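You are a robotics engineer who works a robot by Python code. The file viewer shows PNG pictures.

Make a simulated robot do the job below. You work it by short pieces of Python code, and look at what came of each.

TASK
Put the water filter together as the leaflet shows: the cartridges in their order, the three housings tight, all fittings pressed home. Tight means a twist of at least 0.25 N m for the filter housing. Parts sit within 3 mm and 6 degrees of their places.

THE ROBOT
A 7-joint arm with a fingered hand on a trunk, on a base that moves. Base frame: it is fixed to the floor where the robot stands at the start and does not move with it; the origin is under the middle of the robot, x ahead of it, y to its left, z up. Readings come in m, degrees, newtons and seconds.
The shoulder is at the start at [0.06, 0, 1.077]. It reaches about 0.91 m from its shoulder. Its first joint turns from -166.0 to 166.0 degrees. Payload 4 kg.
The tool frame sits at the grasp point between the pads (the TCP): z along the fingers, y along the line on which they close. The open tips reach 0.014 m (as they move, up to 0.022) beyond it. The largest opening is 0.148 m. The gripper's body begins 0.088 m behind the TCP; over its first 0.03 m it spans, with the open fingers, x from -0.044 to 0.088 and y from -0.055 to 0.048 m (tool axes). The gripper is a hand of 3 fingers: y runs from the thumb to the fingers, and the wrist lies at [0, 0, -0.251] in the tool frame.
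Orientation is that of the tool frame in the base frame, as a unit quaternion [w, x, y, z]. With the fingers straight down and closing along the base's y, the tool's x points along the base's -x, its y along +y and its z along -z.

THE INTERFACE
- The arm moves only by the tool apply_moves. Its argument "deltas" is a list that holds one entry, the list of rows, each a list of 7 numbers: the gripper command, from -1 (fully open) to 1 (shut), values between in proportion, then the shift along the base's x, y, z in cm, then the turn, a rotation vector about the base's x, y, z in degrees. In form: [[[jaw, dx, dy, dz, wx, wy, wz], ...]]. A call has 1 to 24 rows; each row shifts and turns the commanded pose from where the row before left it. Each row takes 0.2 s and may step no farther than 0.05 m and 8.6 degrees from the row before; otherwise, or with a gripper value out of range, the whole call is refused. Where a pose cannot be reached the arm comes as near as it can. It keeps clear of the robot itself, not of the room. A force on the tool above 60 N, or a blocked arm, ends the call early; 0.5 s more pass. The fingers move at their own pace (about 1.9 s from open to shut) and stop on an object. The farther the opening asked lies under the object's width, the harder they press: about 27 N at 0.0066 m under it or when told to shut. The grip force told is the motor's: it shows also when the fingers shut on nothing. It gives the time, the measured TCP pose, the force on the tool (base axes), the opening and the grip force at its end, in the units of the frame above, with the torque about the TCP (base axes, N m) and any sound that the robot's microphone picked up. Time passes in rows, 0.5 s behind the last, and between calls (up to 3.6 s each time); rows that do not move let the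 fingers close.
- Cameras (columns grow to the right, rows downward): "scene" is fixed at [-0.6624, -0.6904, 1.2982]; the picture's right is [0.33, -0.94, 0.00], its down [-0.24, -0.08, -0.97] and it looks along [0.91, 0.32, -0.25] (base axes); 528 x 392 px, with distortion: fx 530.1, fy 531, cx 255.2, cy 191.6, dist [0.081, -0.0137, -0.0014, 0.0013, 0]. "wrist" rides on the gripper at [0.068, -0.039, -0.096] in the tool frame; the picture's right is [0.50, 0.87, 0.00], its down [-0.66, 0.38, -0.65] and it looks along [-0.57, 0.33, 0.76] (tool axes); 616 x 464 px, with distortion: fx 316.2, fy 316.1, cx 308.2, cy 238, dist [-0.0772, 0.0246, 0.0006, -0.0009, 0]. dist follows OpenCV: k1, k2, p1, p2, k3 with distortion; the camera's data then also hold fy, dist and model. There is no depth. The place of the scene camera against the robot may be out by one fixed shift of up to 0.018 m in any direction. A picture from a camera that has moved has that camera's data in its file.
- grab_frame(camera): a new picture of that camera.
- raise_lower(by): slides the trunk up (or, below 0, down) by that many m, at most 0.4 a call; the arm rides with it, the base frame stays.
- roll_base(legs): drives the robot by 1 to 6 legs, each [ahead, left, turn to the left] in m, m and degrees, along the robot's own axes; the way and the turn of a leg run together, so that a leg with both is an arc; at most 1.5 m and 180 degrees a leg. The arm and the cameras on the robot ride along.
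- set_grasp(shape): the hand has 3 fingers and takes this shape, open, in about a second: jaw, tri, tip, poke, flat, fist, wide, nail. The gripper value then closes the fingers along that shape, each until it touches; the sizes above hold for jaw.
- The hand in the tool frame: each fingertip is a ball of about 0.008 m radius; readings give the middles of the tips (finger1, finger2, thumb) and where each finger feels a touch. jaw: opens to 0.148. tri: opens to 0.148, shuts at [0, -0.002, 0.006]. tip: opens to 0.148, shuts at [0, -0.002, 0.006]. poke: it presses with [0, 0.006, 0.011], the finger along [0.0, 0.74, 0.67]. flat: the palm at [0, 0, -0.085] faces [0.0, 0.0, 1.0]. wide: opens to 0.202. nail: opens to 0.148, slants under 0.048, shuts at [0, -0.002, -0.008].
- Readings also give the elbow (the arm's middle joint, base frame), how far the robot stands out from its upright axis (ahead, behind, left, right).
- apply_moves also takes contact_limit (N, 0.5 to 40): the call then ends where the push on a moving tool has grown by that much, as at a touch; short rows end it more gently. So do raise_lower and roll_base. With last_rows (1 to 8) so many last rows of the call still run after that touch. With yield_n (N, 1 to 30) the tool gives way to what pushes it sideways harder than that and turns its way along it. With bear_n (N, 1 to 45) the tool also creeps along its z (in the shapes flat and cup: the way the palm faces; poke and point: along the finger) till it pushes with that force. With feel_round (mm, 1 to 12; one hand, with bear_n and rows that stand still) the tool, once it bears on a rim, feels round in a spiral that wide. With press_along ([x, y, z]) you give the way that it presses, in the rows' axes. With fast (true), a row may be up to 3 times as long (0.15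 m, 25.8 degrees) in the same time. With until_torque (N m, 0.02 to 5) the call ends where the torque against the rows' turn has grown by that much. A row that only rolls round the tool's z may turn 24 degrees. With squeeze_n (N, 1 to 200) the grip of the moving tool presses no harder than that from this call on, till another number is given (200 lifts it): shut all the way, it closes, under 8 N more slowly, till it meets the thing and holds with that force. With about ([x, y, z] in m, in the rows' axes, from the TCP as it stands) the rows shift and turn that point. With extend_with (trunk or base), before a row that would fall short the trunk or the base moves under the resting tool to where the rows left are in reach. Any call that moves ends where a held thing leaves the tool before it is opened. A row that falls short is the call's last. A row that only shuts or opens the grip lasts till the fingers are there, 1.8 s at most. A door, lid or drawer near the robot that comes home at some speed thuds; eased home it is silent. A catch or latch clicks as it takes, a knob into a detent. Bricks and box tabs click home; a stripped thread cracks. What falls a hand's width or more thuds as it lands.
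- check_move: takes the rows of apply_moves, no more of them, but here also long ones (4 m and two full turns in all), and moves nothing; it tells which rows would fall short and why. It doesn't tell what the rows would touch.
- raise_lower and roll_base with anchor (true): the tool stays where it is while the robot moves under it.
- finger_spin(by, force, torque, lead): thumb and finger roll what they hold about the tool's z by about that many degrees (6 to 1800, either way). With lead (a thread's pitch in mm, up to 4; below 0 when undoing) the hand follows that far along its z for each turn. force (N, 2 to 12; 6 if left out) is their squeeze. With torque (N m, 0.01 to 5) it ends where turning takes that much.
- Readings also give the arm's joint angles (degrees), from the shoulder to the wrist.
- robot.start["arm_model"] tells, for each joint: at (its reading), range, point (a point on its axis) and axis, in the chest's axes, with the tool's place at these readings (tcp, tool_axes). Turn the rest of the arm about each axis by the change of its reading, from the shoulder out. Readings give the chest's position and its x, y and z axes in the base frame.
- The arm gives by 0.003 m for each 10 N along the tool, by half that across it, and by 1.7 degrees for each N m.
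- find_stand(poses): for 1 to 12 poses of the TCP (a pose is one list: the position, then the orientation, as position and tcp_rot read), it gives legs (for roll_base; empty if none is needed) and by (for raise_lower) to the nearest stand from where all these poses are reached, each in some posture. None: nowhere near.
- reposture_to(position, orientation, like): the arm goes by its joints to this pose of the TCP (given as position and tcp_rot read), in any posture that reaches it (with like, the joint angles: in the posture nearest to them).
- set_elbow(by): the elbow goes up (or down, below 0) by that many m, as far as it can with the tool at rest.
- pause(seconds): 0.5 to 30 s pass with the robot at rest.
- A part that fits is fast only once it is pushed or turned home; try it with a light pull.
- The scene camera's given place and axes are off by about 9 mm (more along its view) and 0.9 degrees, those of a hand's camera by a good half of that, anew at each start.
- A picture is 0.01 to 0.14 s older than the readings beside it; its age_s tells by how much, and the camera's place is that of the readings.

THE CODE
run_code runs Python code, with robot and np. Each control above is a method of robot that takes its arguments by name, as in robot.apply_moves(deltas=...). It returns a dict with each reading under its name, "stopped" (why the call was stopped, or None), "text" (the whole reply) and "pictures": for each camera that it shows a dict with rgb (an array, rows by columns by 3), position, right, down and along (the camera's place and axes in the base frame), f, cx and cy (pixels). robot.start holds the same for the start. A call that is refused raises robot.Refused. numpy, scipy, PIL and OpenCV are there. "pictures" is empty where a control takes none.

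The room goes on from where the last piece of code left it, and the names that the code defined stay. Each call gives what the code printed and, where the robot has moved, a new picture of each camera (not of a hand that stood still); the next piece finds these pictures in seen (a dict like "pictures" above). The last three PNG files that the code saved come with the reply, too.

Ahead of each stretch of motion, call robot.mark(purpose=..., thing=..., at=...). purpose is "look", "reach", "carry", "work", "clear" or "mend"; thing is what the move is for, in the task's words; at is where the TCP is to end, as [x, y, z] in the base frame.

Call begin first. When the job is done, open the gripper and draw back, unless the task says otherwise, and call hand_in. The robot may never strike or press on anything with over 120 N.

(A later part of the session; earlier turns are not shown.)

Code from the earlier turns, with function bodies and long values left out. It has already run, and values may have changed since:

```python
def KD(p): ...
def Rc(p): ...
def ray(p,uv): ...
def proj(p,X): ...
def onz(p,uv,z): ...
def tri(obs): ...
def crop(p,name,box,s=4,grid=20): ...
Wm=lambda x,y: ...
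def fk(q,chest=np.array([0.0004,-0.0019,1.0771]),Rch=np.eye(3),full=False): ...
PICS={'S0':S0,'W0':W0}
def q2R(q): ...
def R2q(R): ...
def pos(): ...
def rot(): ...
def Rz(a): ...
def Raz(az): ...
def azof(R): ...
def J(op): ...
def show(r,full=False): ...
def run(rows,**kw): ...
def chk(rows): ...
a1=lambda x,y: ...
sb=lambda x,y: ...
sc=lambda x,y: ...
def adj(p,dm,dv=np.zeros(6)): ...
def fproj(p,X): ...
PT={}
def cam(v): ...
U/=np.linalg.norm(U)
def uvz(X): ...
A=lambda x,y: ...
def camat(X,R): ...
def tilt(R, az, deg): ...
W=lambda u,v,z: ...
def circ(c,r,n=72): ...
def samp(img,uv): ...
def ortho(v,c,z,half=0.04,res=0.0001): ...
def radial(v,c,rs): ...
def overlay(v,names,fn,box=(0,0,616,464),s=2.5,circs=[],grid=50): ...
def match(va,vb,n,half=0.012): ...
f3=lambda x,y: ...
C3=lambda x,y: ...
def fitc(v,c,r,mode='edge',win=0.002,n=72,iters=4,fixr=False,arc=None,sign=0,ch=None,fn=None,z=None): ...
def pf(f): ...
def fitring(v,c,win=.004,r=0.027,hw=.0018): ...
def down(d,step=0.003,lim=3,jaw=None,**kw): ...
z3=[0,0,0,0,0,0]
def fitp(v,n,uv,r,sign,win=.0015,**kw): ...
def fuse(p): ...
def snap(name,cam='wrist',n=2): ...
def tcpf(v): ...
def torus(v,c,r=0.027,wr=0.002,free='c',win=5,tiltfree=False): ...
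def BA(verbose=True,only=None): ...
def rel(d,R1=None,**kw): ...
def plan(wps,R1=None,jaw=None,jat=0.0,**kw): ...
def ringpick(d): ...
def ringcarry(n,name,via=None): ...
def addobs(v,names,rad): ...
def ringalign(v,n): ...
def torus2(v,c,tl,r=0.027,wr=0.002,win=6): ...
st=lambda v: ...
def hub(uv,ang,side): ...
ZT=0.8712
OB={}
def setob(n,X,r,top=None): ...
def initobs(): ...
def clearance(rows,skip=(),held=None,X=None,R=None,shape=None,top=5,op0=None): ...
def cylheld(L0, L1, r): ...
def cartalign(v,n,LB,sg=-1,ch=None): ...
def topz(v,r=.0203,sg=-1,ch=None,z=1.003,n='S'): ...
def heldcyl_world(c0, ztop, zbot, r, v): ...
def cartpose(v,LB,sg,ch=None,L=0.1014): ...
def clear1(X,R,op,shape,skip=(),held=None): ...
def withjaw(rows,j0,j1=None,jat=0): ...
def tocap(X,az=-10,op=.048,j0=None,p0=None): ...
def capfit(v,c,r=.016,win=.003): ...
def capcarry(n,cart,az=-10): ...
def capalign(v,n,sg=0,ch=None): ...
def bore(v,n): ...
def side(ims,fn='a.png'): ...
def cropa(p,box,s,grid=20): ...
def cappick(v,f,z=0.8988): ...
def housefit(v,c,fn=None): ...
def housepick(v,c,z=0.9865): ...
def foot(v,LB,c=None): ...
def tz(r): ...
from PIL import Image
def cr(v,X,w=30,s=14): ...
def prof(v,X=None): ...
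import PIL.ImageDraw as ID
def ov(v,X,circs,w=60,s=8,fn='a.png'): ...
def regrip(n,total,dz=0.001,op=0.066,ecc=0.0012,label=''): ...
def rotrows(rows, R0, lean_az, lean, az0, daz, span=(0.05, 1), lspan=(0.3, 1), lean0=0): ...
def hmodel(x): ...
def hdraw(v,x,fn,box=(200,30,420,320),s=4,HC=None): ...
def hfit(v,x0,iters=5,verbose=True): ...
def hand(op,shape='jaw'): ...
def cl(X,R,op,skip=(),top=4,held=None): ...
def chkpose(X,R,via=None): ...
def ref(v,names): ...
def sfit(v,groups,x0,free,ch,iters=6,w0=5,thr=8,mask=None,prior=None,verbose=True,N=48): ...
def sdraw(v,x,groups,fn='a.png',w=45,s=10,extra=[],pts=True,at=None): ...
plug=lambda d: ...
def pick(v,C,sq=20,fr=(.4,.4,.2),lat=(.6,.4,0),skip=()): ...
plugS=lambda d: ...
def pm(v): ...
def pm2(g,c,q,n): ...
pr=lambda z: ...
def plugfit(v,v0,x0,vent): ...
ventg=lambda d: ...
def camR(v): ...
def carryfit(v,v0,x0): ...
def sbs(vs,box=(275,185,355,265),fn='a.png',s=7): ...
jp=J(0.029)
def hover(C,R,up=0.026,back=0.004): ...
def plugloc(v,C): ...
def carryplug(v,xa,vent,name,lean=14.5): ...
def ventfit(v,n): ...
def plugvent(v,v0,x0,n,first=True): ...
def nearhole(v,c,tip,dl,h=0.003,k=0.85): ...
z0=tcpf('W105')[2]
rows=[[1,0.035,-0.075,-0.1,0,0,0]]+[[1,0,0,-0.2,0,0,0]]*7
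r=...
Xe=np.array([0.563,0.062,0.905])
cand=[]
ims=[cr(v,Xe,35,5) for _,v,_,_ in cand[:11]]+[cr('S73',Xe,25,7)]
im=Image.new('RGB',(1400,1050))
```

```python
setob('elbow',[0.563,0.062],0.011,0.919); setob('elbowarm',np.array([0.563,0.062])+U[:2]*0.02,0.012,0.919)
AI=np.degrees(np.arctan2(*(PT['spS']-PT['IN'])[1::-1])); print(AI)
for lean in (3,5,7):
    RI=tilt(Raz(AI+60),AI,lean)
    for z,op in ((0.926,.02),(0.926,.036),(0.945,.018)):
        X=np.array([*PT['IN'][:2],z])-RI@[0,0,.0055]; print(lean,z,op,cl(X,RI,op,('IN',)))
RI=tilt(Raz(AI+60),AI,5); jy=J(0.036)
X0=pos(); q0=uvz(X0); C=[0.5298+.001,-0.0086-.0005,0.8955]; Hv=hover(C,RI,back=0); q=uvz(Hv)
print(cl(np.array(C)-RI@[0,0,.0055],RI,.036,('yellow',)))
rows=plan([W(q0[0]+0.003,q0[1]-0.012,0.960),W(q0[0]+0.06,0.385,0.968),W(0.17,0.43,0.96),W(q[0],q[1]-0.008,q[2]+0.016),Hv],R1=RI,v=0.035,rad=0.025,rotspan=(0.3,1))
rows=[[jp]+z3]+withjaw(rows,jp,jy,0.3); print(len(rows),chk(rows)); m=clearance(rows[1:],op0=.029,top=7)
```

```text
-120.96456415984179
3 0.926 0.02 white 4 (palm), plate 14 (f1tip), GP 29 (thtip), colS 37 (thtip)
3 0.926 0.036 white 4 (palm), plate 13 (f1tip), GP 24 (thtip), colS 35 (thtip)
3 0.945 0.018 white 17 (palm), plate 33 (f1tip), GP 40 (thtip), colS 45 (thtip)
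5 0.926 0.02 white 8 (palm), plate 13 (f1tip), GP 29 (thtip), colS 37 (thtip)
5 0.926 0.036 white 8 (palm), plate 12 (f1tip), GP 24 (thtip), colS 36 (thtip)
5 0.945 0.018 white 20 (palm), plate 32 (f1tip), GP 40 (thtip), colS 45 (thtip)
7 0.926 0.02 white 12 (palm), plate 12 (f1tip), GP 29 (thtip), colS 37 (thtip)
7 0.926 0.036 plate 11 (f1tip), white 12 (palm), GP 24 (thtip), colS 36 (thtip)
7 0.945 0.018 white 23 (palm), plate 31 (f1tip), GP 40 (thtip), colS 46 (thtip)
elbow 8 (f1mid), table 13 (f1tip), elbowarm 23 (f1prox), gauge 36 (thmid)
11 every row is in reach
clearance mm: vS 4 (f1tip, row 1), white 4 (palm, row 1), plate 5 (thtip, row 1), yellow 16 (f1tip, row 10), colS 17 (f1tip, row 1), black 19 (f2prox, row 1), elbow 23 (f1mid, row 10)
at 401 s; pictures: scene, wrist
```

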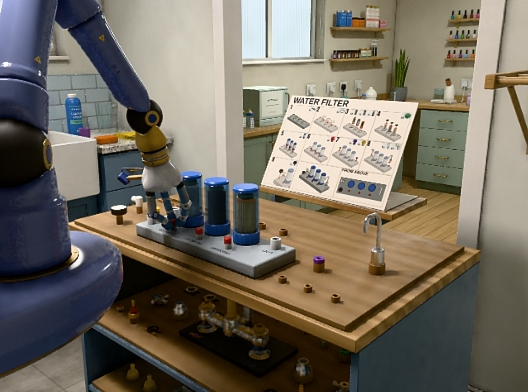

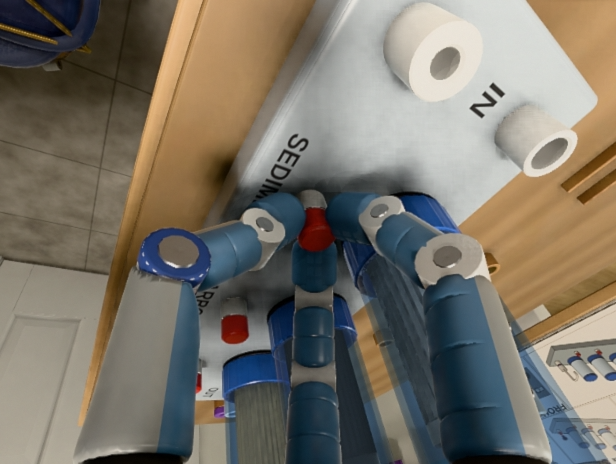

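```python
RI=tilt(Raz(AI+60),AI,4); RY=Rz(-20)@RI
Hv=hover(C,RY,back=0); q=uvz(Hv)
print(cl(np.array(C)-RY@[0,0,.0055],RY,.036,('yellow',)))
rows=plan([W(q0[0]+0.003,q0[1]-0.012,0.960),W(q0[0]+0.06,0.385,0.968),W(0.17,0.43,0.96),W(q[0],q[1]-0.008,q[2]+0.016),Hv],R1=RY,v=0.035,rad=0.025,rotspan=(0.3,1))
rows=[[jp]+z3]+withjaw(rows,jp,jy,0.3); print(len(rows),chk(rows)); m=clearance(rows[1:],op0=.029,top=7)
robot.mark(purpose='clear',thing='third red plug',at=(X0+[0,0,0.03]).tolist()); r=run(rows[:1])
robot.mark(purpose='reach',thing='yellow insert',at=Hv.tolist()); r=run(rows[1:])
snap('W108',n=4); print(tcpf('W108'),Hv); cr('W108',[C[0],C[1],0.89],55,9).save('a.png')
```

```text
table 13 (f1tip), elbow 19 (f1mid), gauge 25 (thmid), elbowarm 34 (f1prox)
11 every row is in reach
clearance mm: vS 4 (f1tip, row 1), white 4 (palm, row 1), plate 5 (thtip, row 1), yellow 16 (f1tip, row 10), colS 17 (f1tip, row 1), black 19 (f2prox, row 1), GP 26 (thtip, row 5)
t 402.2 pos [0.378, -0.1401, 0.9245] az -84.2 tilt 13.8 F [0.8, 0.8, 0.0] T [-0.01, -0.03, 0.03] op 0.0299 gf 0.0 stopped None
    mean force: [0.08, -0.63, 0.67]
    fingertips: [[0.0203, 0.0109, 0.0064], [-0.0194, 0.0112, 0.0062], [-0.0006, -0.0228, 0.0062]]
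    joint angles: [-48.6, 29.0, -32.4, 127.5, 34.8, 17.3, -11.3]
    joints allow a turn about the tool's z of: [210.0, -250.0]
t 404.6 pos [0.5289, -0.0067, 0.9286] az -81.1 tilt 3.7 F [0.3, -0.5, -0.5] T [-0.01, 0.01, -0.02] op 0.0357 gf 0.0 stopped None
    fingertips: [[0.0235, 0.0135, 0.0054], [-0.0216, 0.0121, 0.0062], [-0.0005, -0.0256, 0.0065]]
    joint angles: [-51.6, 57.9, -34.4, 69.7, 30.0, 64.6, 13.6]
    joints allow a turn about the tool's z of: [170.0, -230.0]
[ 0.529  -0.0065  0.9286] [ 0.5311 -0.0089  0.927 ]
at 405 s; pictures: scene, wrist, a.png
```

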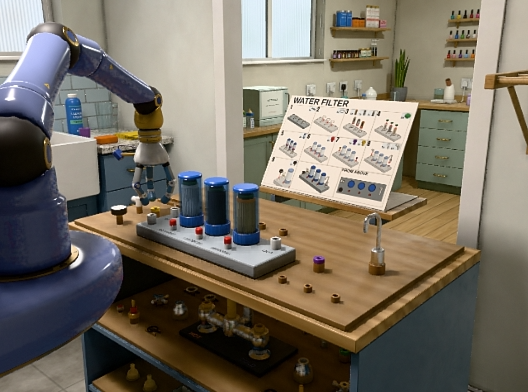

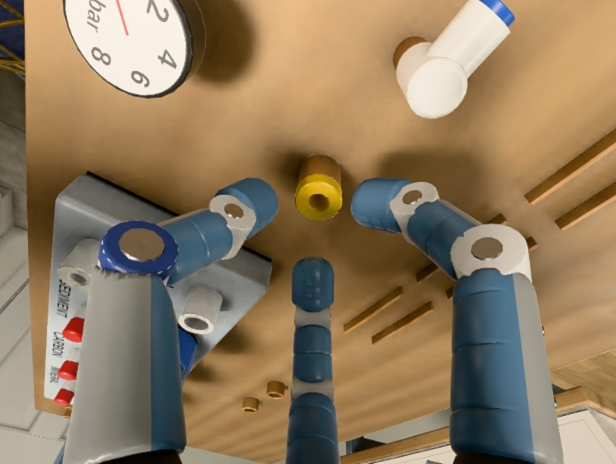

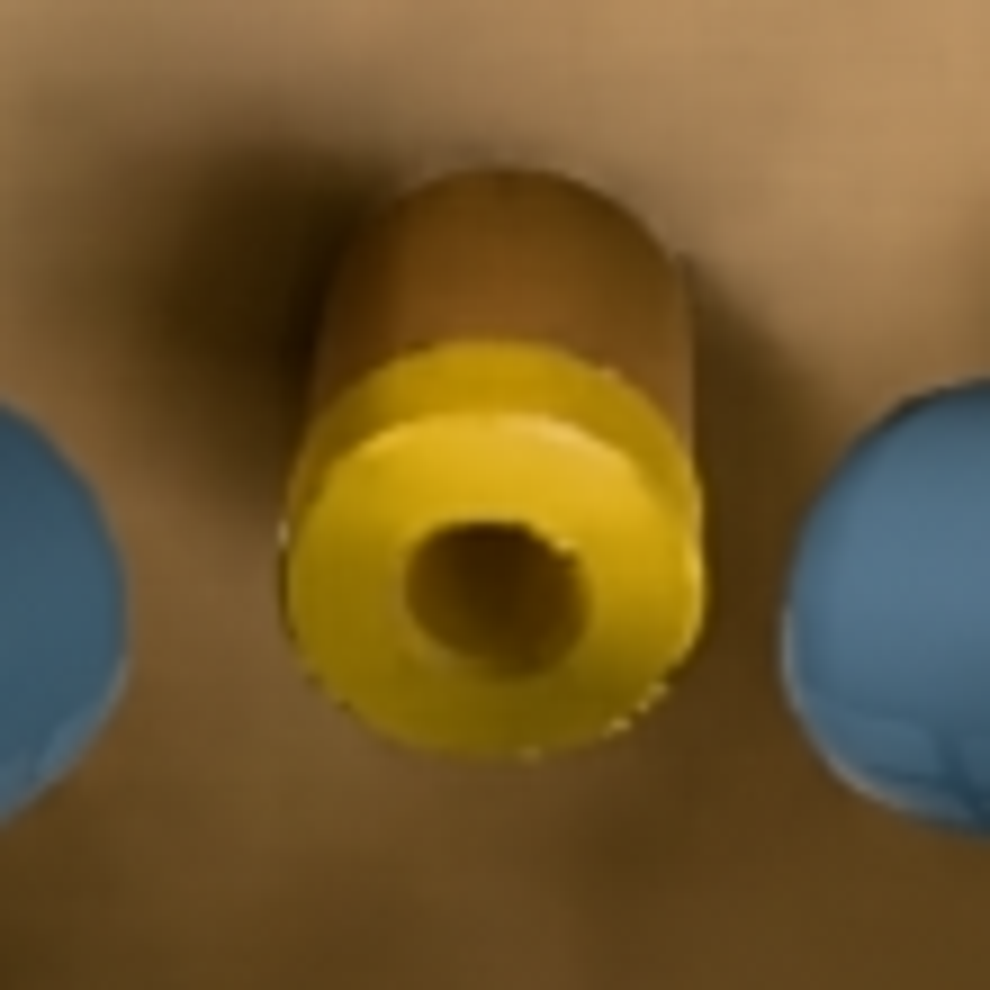

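```python
yel=[0.3,0.7,-0.9]
ins=lambda d:[[(0,d[0]),(d[1]-.0006,d[0]),(d[1],d[0]-.0006)]]
hb=sfit('W108',lambda d:[[(0,d[0]),(.019,d[0])]],[C[0],C[1],ZT,0,0,.011],[0,1,5],[-.4,-.4,-.2],thr=4,mask=lambda g,c,q,n:c==0 and n[0]>-.6)
hb=sfit('W108',lambda d:[[(0,d[0]),(.019,d[0])]],[hb[0],hb[1],ZT,0,0,.011],[0,1],[-.4,-.4,-.2],thr=4,mask=lambda g,c,q,n:c==0 and n[0]>-.6)
xy=sfit('W108',ins,[hb[0],hb[1],0.8915,0,0,.011,.007],[2,5,6],yel,thr=5)
xy=sfit('W108',ins,xy,[0,1,5,6],yel,thr=5)
b=fitc('W108',[xy[0],xy[1],xy[2]+xy[6]],.0044,win=.002,sign=1); print(pf(b))
sdraw('W108',xy,ins,extra=[(hb[:3],hb[5]),(b['c'],b['r'])])
ref('W108',['IN','GP'])
```

```text
W108 c [ 0.5302 -0.0087  0.8712] lean [0. 0.] dims mm [10.78] n 14 med 0.07 sd [0.11 0.42 0.37]
W108 c [ 0.5302 -0.009   0.8712] lean [0. 0.] dims mm [11.] n 14 med 0.06 sd [0.12 0.06]
W108 c [ 0.5302 -0.009   0.8919] lean [0. 0.] dims mm [11.63  7.04] n 53 med 0.15 sd [0.16 0.07 0.26]
W108 c [ 0.5304 -0.0088  0.8919] lean [0. 0.] dims mm [11.46  7.51] n 58 med 0.14 sd [0.05 0.14 0.1  0.31]
c [ 0.5306 -0.0088  0.8994] r 5.22 n 40 rms 0.14 uv [318.6 202.4]
W108 IN c [ 0.47   -0.0981  0.9227] r 7.38 n 57 rms 0.19 uv [195.8 323.3] off mm [ 0.8 -1.6  0. ]
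W108 GP c [ 0.4058 -0.0691  0.9227] r 4.29 n 63 rms 0.19 uv [ 77.7 277.9] off mm [ 0.4 -0.8  0. ]
at 405 s; pictures: a.png
```

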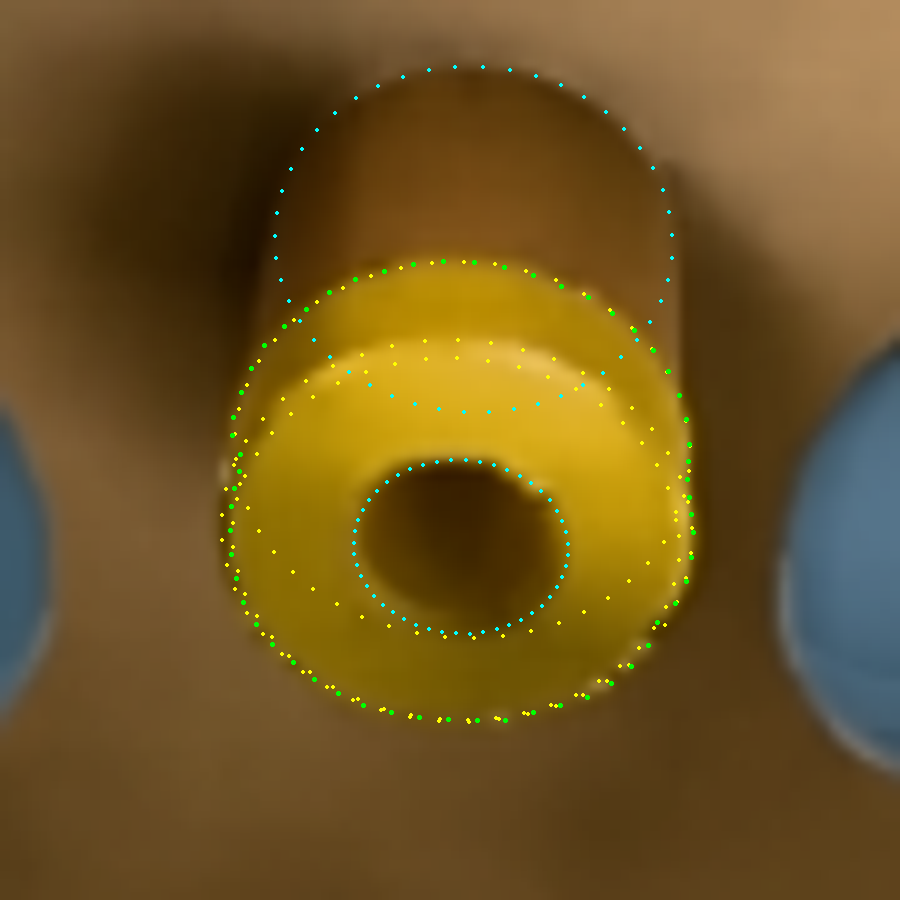

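```python
G,rows=pick('W108',[xy[0]-0.0008,xy[1]+0.0010,0.8960])
robot.mark(purpose='reach',thing='yellow insert',at=G.tolist())
r=run(rows)
snap('W109',n=4); print(tcpf('W109'),G)
xy2=sfit('W109',ins,[xy[0],xy[1],0.8918,0,0,.0115,.0073],[0,1],yel,thr=5)
Gq=np.array([xy2[0],xy2[1],0.8960])-rot()@[0,0,.0055]; print('left to go mm',(Gq-tcpf('W109'))*1000); sdraw('W109',xy2,ins)
```

```text
move cm [ 0.08 -0.11 -2.71]
clearance mm: yellow 5 (f1tip, row 3), table 14 (f1tip, row 3), elbow 18 (f1mid, row 3), gauge 24 (thmid, row 3), elbowarm 34 (f1mid, row 3)
t 405.7 pos [0.5302, -0.0098, 0.902] az -81.2 tilt 3.7 F [0.4, -0.1, -0.3] T [-0.01, -0.01, 0.01] op 0.0357 gf 0.0 stopped None
    fingertips: [[0.0235, 0.0135, 0.0054], [-0.0216, 0.0121, 0.0062], [-0.0005, -0.0256, 0.0065]]
    joint angles: [-50.8, 60.3, -33.2, 69.9, 30.7, 61.7, 13.2]
    joints allow a turn about the tool's z of: [170.0, -230.0]
[ 0.5307 -0.0092  0.9018] [ 0.5299 -0.0076  0.9015]
W109 c [ 0.5314 -0.0095  0.8918] lean [0. 0.] dims mm [11.5  7.3] n 57 med 0.24 sd [0.04 0.06]
left to go mm [ 0.9556 -0.1103 -0.3029]
at 406 s; pictures: scene, wrist, a.png
```

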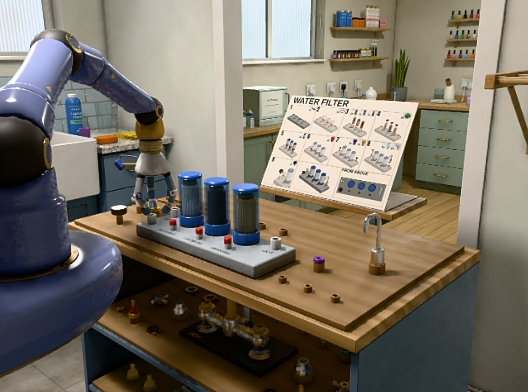

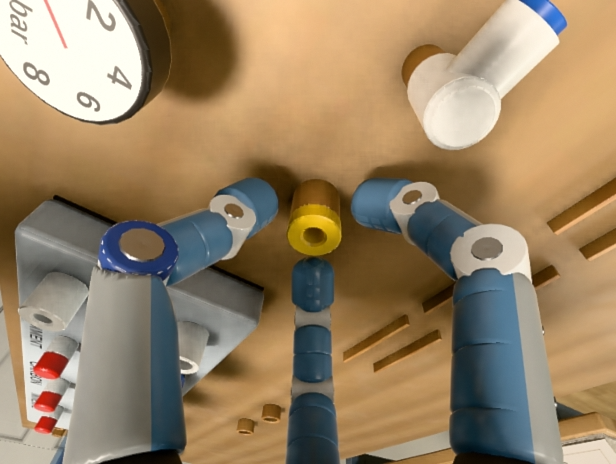

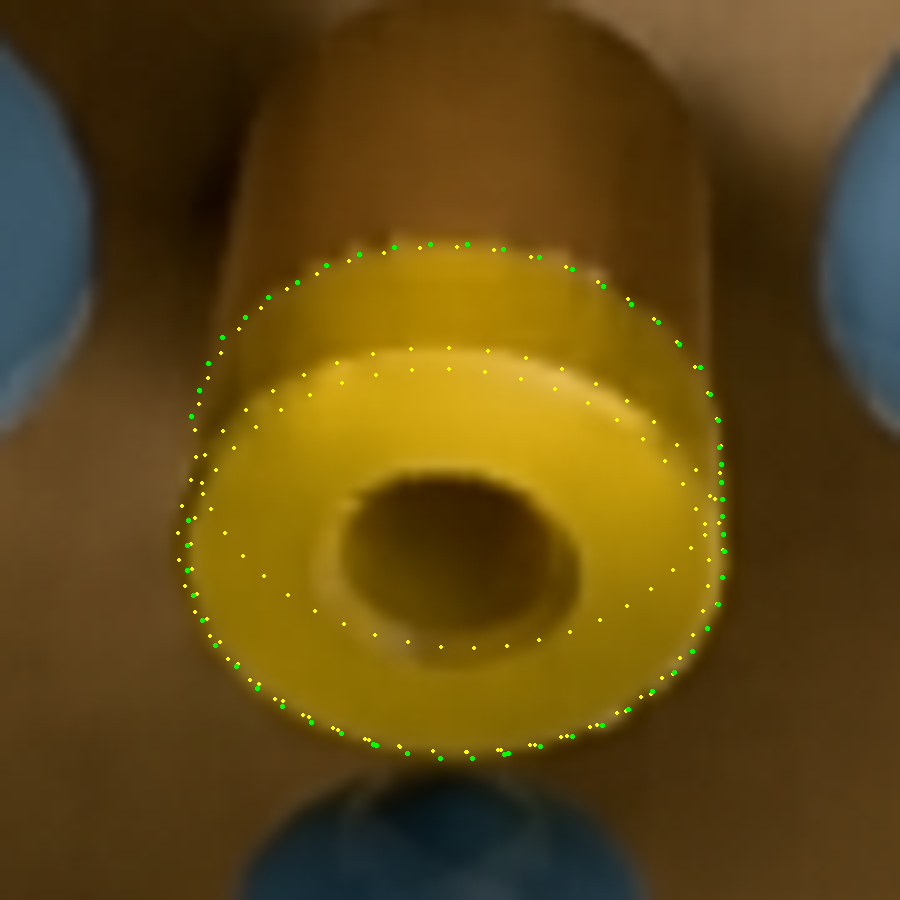

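```python
r=run([[1]+z3],squeeze_n=20)
snap('W110',n=4); print(tcpf('W110'))
def im2(g,c,q,n):
    if g==1: return c==0 and n[1]<-0.3
    if c==0: return n[1]<-0.75
    return c>0 and n[1]>0.1
xa=sfit('W110',ins,xy2,[0,1],yel,thr=5,mask=im2); print(xa[:3]-tcpf('W110')); sdraw('W110',xa,ins)
```

```text
t 407.1 pos [0.5289, -0.0092, 0.9014] az -81.2 tilt 3.7 F [-2.2, 1.2, -1.4] T [0.02, 0.09, 0.03] op 0.0175 gf 20.1 stopped None
    mean force: [-0.25, 0.04, 0.16]
    fingertips: [[0.0154, 0.0083, 0.0054], [-0.0147, 0.0077, 0.0051], [0.0005, -0.0139, 0.0056]]
    touch: [[0.0107, 0.0059, 0.005], [-0.01, 0.0063, 0.0053], [0.0004, -0.0092, 0.0048]]
    joint angles: [-50.8, 60.2, -33.2, 70.0, 30.8, 61.7, 13.2]
    joints allow a turn about the tool's z of: [170.0, -230.0]
[ 0.5292 -0.0087  0.9015]
W110 c [ 0.5316 -0.0107  0.8918] lean [0. 0.] dims mm [11.5  7.3] n 33 med 0.33 sd [0.08 0.08]
[ 0.0025 -0.002  -0.0097]
at 407 s; pictures: scene, wrist, a.png
```

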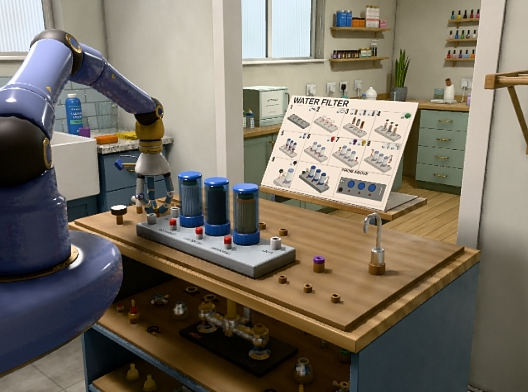

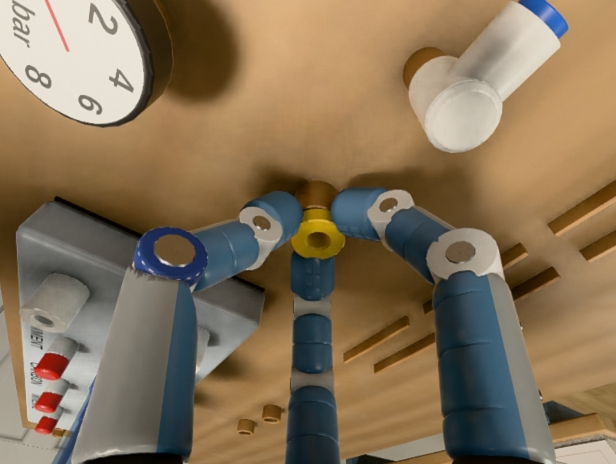

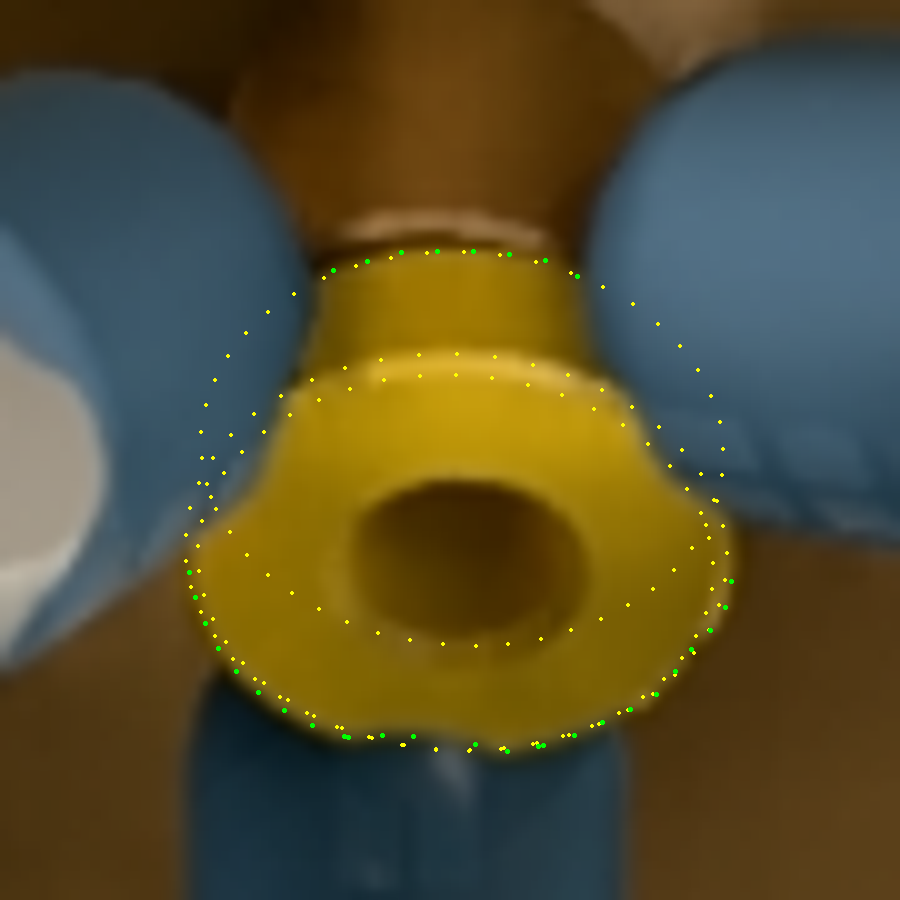

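```python
xa=sfit('W110',ins,[0.5312,-0.0093,0.8933,0,0,.0115,.0073],[0,2],yel,thr=5,mask=im2)
OB.pop('yellow',None)
t=tcpf('W110'); Rg=Rz(20)@rot(); off=Rz(20)@(xa[:3]-t); X0=pos(); print(off)
Hv=np.array([*PT['IN'][:2],0.9227+0.026])+[0.0008,-0.0008,0]-off
lift=[[1,0,0,0.5,0,0,0],[1,0,0,1.0,0,0,0],[1,0,0,1.4,0,0,0]]; X1=X0+[0,0,0.029]
rows=lift+withjaw(plan([X1+[-0.002,-0.003,0.034],Hv+U*0.025+[0,0,0.008],Hv],R1=Rg,p0=X1,v=0.03,rad=0.025),1); print(len(rows),chk(rows))
held=np.r_[heldcyl_world(xa[:2],xa[2]+.007,xa[2],0.0115,'W110'),heldcyl_world(xa[:2],xa[2],xa[2]-.02,0.007,'W110')]
clearance(rows[3:],held=held,X=X1)
robot.mark(purpose='carry',thing='yellow insert',at=(Hv-[0,0,0.026]).tolist())
r=run(rows)
snap('W111',n=4); print(tcpf('W111'),Hv); xe=carryfit('W111','W110',xa); sdraw('W111',xe,ins,pts=False,w=55,s=9,at=xe[:3]-[0,0,.01])
```

```text
W110 c [ 0.5313 -0.0093  0.8935] lean [0. 0.] dims mm [11.5  7.3] n 32 med 0.21 sd [0.09 0.07]
[ 0.0022  0.0001 -0.0081]
10 every row is in reach
clearance mm: IN 6 (held, row 7), white 23 (palm, row 7), plate 27 (held, row 7), table 33 (held, row 1), elbow 39 (f1mid, row 1)
t 409.6 pos [0.4712, -0.0982, 0.9574] az -61.1 tilt 3.8 F [-0.4, 0.1, -0.9] T [-0.01, 0.03, 0.01] op 0.0179 gf 19.6 stopped None
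    fingertips: [[0.0154, 0.0083, 0.0054], [-0.0147, 0.0077, 0.0051], [0.0005, -0.0139, 0.0056]]
    touch: [[0.0104, 0.0068, 0.0051], [-0.0093, 0.0073, 0.0046], [-0.0002, -0.0092, 0.0052]]
    joint angles: [-47.4, 43.8, -33.2, 91.0, 23.5, 54.8, -15.0]
    joints allow a turn about the tool's z of: [210.0, -210.0]
[ 0.4707 -0.0976  0.9574] [ 0.4679 -0.0974  0.9568]
at 410 s; pictures: scene, wrist, a.png
```

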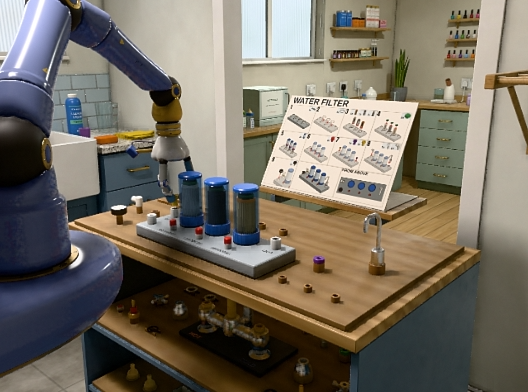

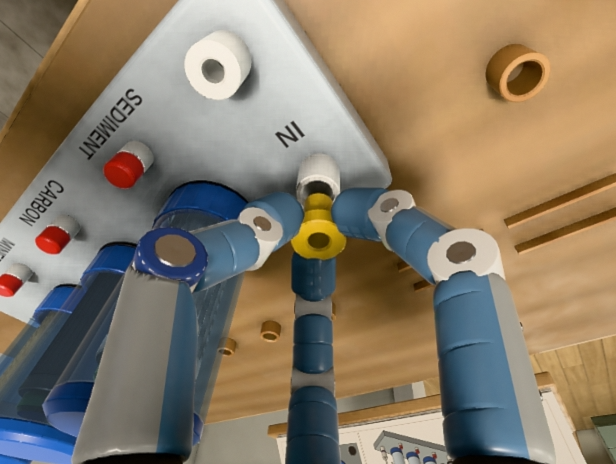

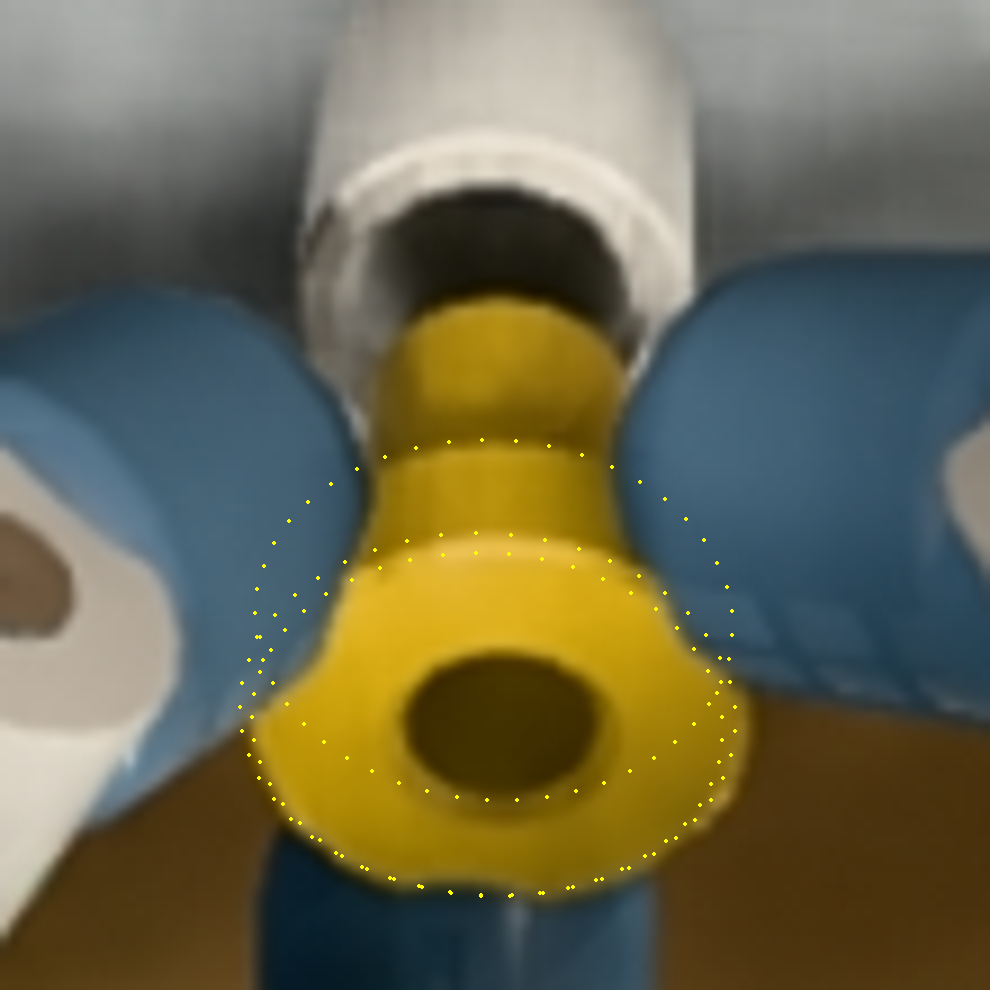

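```python
insS=lambda d:[[(0,d[0]),(d[1]-.0006,d[0]),(d[1],d[0]-.0006)],[(-d[2],d[3]),(-.003,d[3])]]
def im3(g,c,q,n):
    if g==1: return (c==0 and n[1]<-0.2)
    if c==0: return False
    return (c>0 and n[1]>0.05 and not (abs(n[0])<0.35))
vd=lambda v:(lambda a:a[:2]/np.linalg.norm(a[:2]))(cam(v)['along'])
x0=np.array([*xe[:5],.0115,.0073,.019,.0071])
xf=sfit('W111',insS,x0,[0,1,3,4,7,8],yel,thr=5,mask=im3,prior=lambda z:[(z[3:5]@vd('W111'))/0.003])
az=azof(rot())+180
a=fitc('W111',PT['IN']+[.0008,-.0008,0],.0075,win=.002,sign=1,fixr=True,arc=(az-75,az+75)); print(pf(a),a['c']-PT['IN'])
o=sfit('W111',lambda d:[[(-.0207,d[0]),(-.0007,d[0])]],[*a['c'],0,0,.0115],[0,1,5],[.33,.33,.33],thr=5,mask=lambda g,c,q,n:abs(n[0])>.8 and q[1]<190)
ref('W111',['GP'])
tip=hmodel(xf)(-xf[7],0,np.zeros(1))[0]; print('tip',tip,'hole-tip',(a['c']-tip)*1000)
sdraw('W111',xf,insS,w=55,s=9,at=xe[:3]-[0,0,.01],extra=[(a['c'],.0075),(a['c'],.0115)],pts=False)
```

```text
W111 c [ 0.4733 -0.0978  0.9494] lean [2.  0.9] dims mm [11.5   7.3  18.84  6.6 ] n 39 med 0.10 sd [0.07 0.1  0.24 0.12 0.28 0.13]
c [ 0.4714 -0.0978  0.9227] r 7.50 n 29 rms 0.14 uv [317.2 193. ] [ 0.0021 -0.0013  0.    ]
W111 c [ 0.4725 -0.1     0.9227] lean [0. 0.] dims mm [11.37] n 23 med 0.04 sd [0.19 0.36 0.07]
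W111 GP c [ 0.4077 -0.0691  0.9227] r 4.50 n 72 rms 0.07 uv [212.6  70.9] off mm [ 2.3 -0.8  0. ]
tip [ 0.4727 -0.0981  0.9306] hole-tip [-1.2371  0.3672 -7.8376]
at 410 s; pictures: a.png
```

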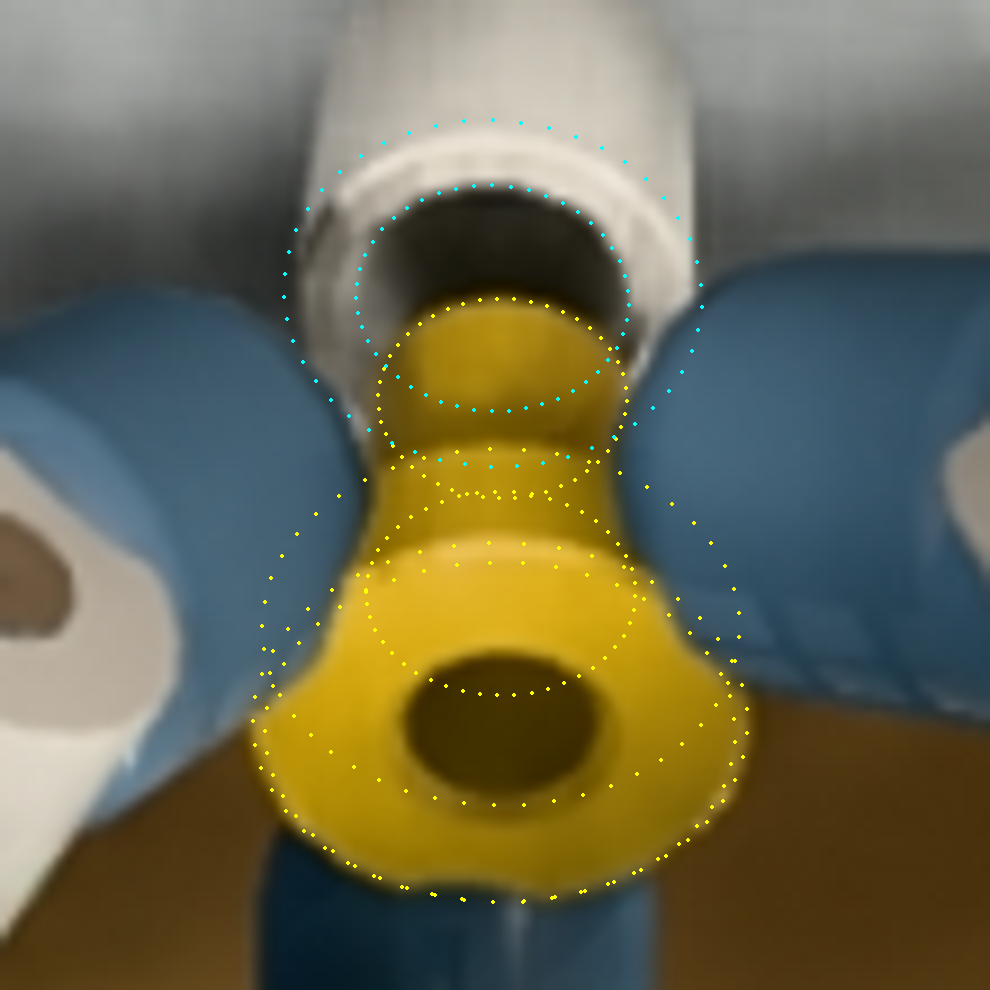

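```python
def right(x,k=1.0):
    ax=np.array([x[3],x[4],1]); ax/=np.linalg.norm(ax); return np.degrees(np.cross(ax,[0,0,1]))*k
w=right(xf,0.55); t=tcpf('W111')
r=run([[1,0.02,0.02,-0.25,*(w*.6).tolist()],[1,0,0,-0.2,*(w*.4).tolist()]],about=(tip-t).tolist())
def insfit(v,v0,x0,n,ch=yel,mask=im3,rr=.0075,free=[0,1,3,4]):
    x=carryfit(v,v0,x0); al=x[3:5]@vd(v)
    x=sfit(v,insS,x,free,ch,thr=5,mask=mask,w0=3,prior=lambda z:[(z[3:5]@vd(v)-al)/0.003]); az=azof(rot())+180
    a=fitc(v,PT[n]+[.001,-.001,0],rr,win=.0025,sign=1,fixr=True,arc=(az-65,az+65)); print('hole',pf(a),np.round((a['c']-PT[n])*1000,1))
    tip=hmodel(x)(-x[7],0,np.zeros(1))[0]; print('hole-tip',np.round((a['c']-tip)*1000,2))
    sdraw(v,x,insS,w=55,s=9,at=x[:3]-[0,0,.01],extra=[(a['c'],rr),(a['c'],.011)],pts=False); return x,a['c'],tip
snap('W112',n=4); xf,c,tip=insfit('W112','W111',xf,'IN')
```

```text
t 410.5 pos [0.4694, -0.0973, 0.9519] az -61.1 tilt 2.6 F [0.0, -0.4, 0.4] T [0.03, 0.01, 0.0] op 0.0179 gf 20.1 stopped None
    fingertips: [[0.0154, 0.0083, 0.0054], [-0.0147, 0.0085, 0.005], [0.0005, -0.0139, 0.0056]]
    touch: [[0.0097, 0.0061, 0.005], [-0.0084, 0.0072, 0.0046], [0.0007, -0.0085, 0.0052]]
    joint angles: [-46.8, 43.4, -32.4, 92.4, 24.5, 52.7, -16.1]
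    joints allow a turn about the tool's z of: [210.0, -210.0]
W112 c [ 0.4728 -0.0975  0.9438] lean [1.3 0.4] dims mm [11.5   7.3  18.84  6.6 ] n 39 med 0.10 sd [0.05 0.05 0.25 0.13]
hole c [ 0.471  -0.0974  0.9227] r 7.50 n 23 rms 0.14 uv [316.1 199.7] [ 1.7 -0.9  0. ]
hole-tip [-1.39  0.3  -2.25]
at 410 s; pictures: scene, wrist, a.png
```

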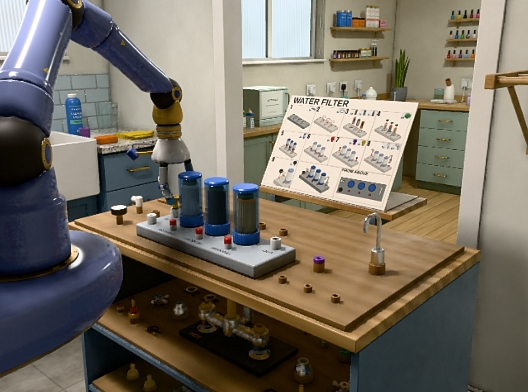

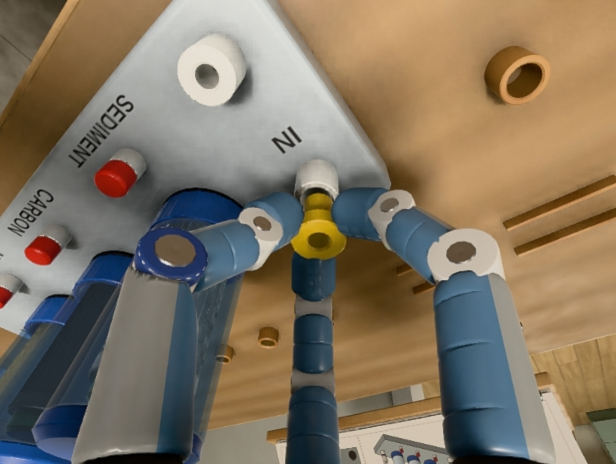

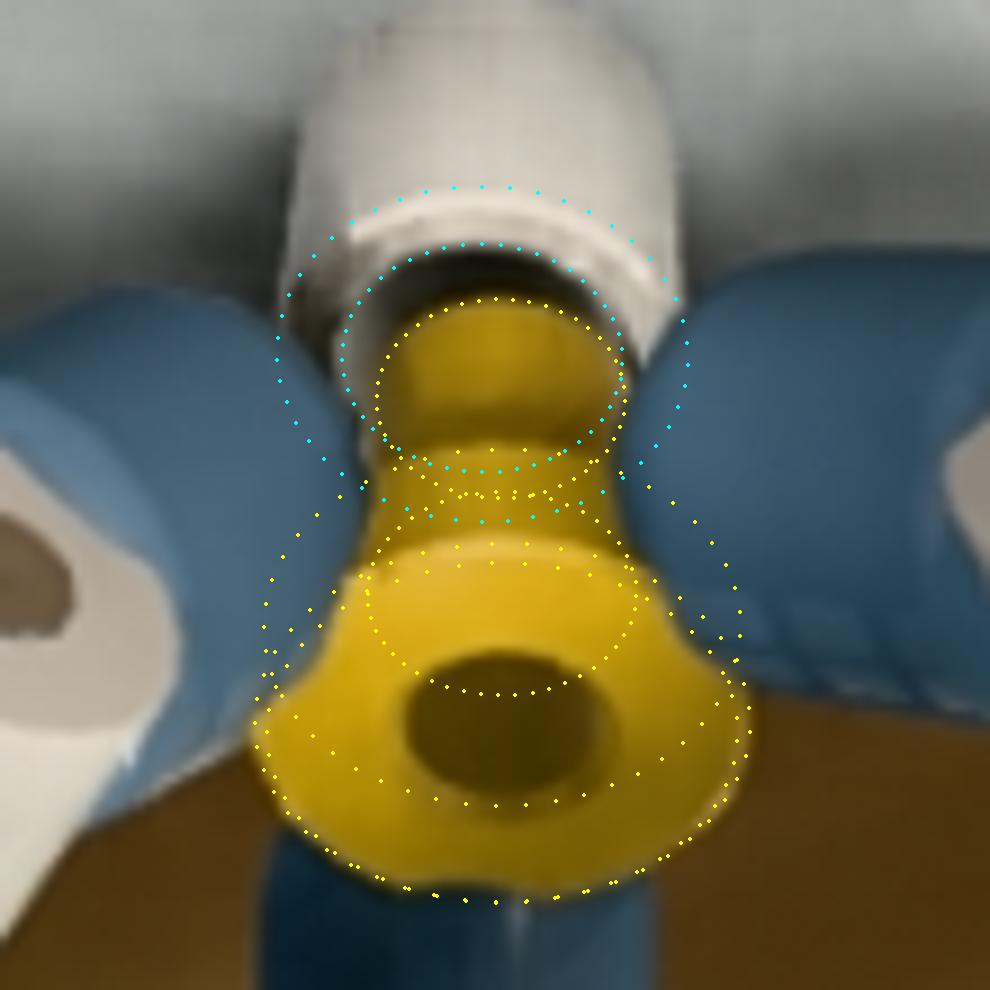

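```python
robot.mark(purpose='work',thing='yellow insert',at=(pos()+[-0.0012,0,-.021]).tolist())
z0=tcpf('W112')[2]
rows=[[1,-0.125,0.015,-0.03,0,0,0]]+[[1,0,0,-0.2,0,0,0]]*2+[[1,0,0,-0.3,0,0,0]]*7
r=run(rows,contact_limit=4)
snap('W113',n=4); print('down',(z0-tcpf('W113')[2])*1000); sbs(['W110','W112','W113'],box=(275,170,360,270),s=6)
```

```text
t 413.1 pos [0.4683, -0.0965, 0.9314] az -61.1 tilt 2.6 F [-0.9, -0.3, 0.7] T [0.01, -0.01, 0.03] op 0.0185 gf 20.1 stopped stopped in row 10: the force on the tool changed by as much as was asked; the commanded pose now lies on the row's line, as far along as the tool got
    fingertips: [[0.0142, 0.0085, 0.0053], [-0.0153, 0.0079, 0.0048], [0.0002, -0.0127, 0.005]]
    touch: [[0.0103, 0.0069, 0.0047], [-0.0099, 0.0067, 0.0047], [-0.0001, -0.0089, 0.0051]]
    joint angles: [-47.1, 45.6, -32.7, 93.1, 26.7, 50.6, -17.6]
    joints allow a turn about the tool's z of: [210.0, -210.0]
    stopped in row 10: the force on the tool changed by as much as was asked; the commanded pose now lies on the row's line, as far along as the tool got
down 20.449999999999857
at 413 s; pictures: scene, wrist, a.png
```

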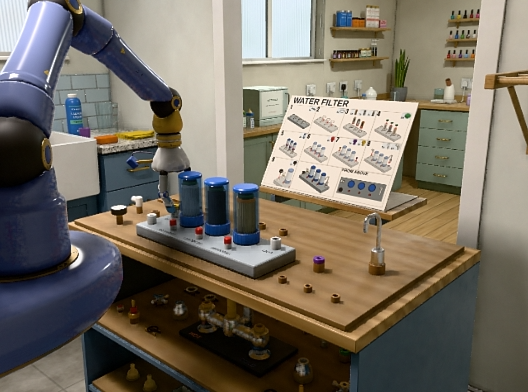

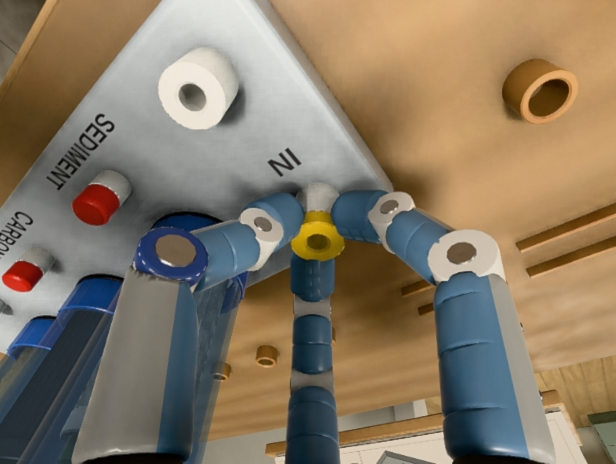

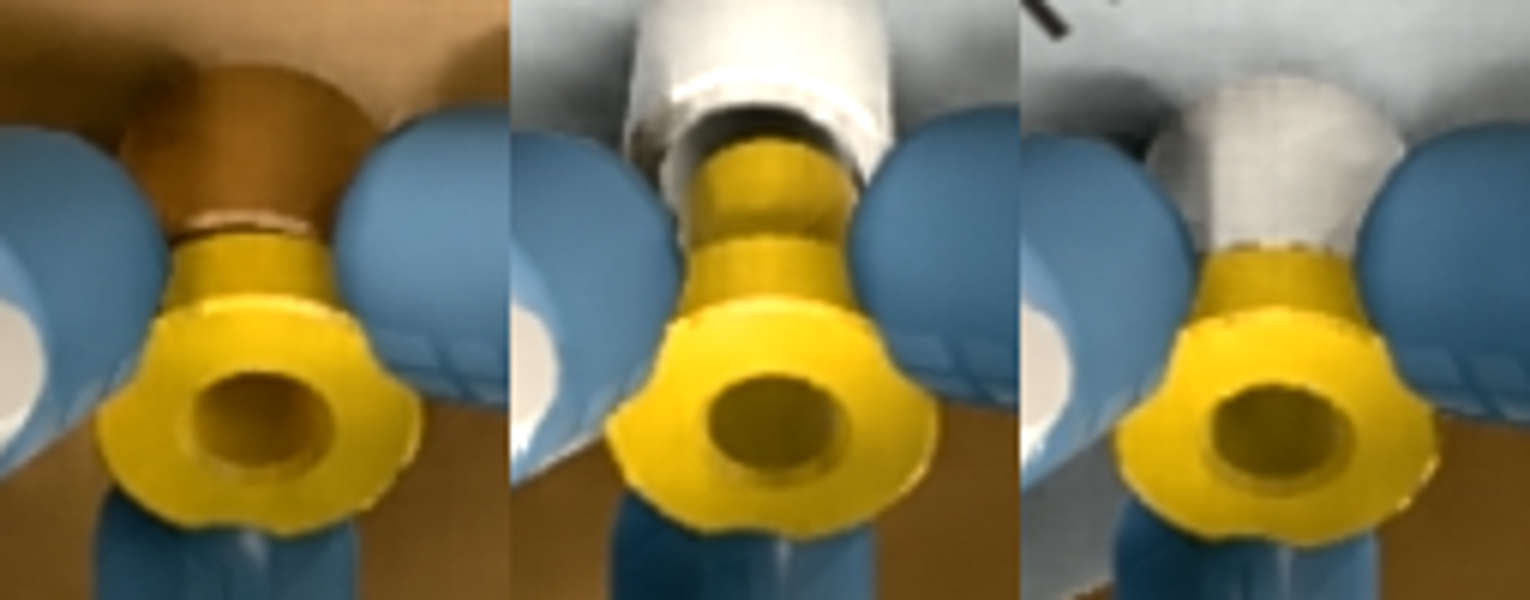

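```python
r=run([[1,0,0,0,0,0,0]]*6,bear_n=15,press_along=[0,0,-1])
if 'snap' in r['text']:
    r=run([[1,0,0,0.4,0,0,0],[1,0,0,0.24,0,0,0],[1,0,0,0.13,0,0,0],[1]+z3,[1]+z3])
snap('W114',n=4); print('down',(z0-tcpf('W114')[2])*1000); sbs(['W112','W113','W114'],box=(275,170,360,270),s=6)
```

```text
t 414.5 pos [0.4681, -0.0972, 0.9306] az -61.1 tilt 2.6 F [-2.0, -0.2, 15.8] T [0.0, 0.04, 0.01] op 0.0193 gf 20.3 stopped None
    mean force: [-1.6, -0.15, 11.87]
    fingertips: [[0.0126, 0.0095, 0.0041], [-0.0125, 0.0071, 0.0032], [-0.0002, -0.0103, 0.0032]]
    touch: [[0.0102, 0.0066, 0.0039], [-0.0091, 0.0074, 0.0046], [-0.0007, -0.0087, 0.0049]]
    joint angles: [-46.9, 45.8, -32.5, 93.1, 26.8, 50.2, -17.7]
    joints allow a turn about the tool's z of: [210.0, -210.0]
down 21.970575985165386
at 415 s; pictures: scene, wrist, a.png
```

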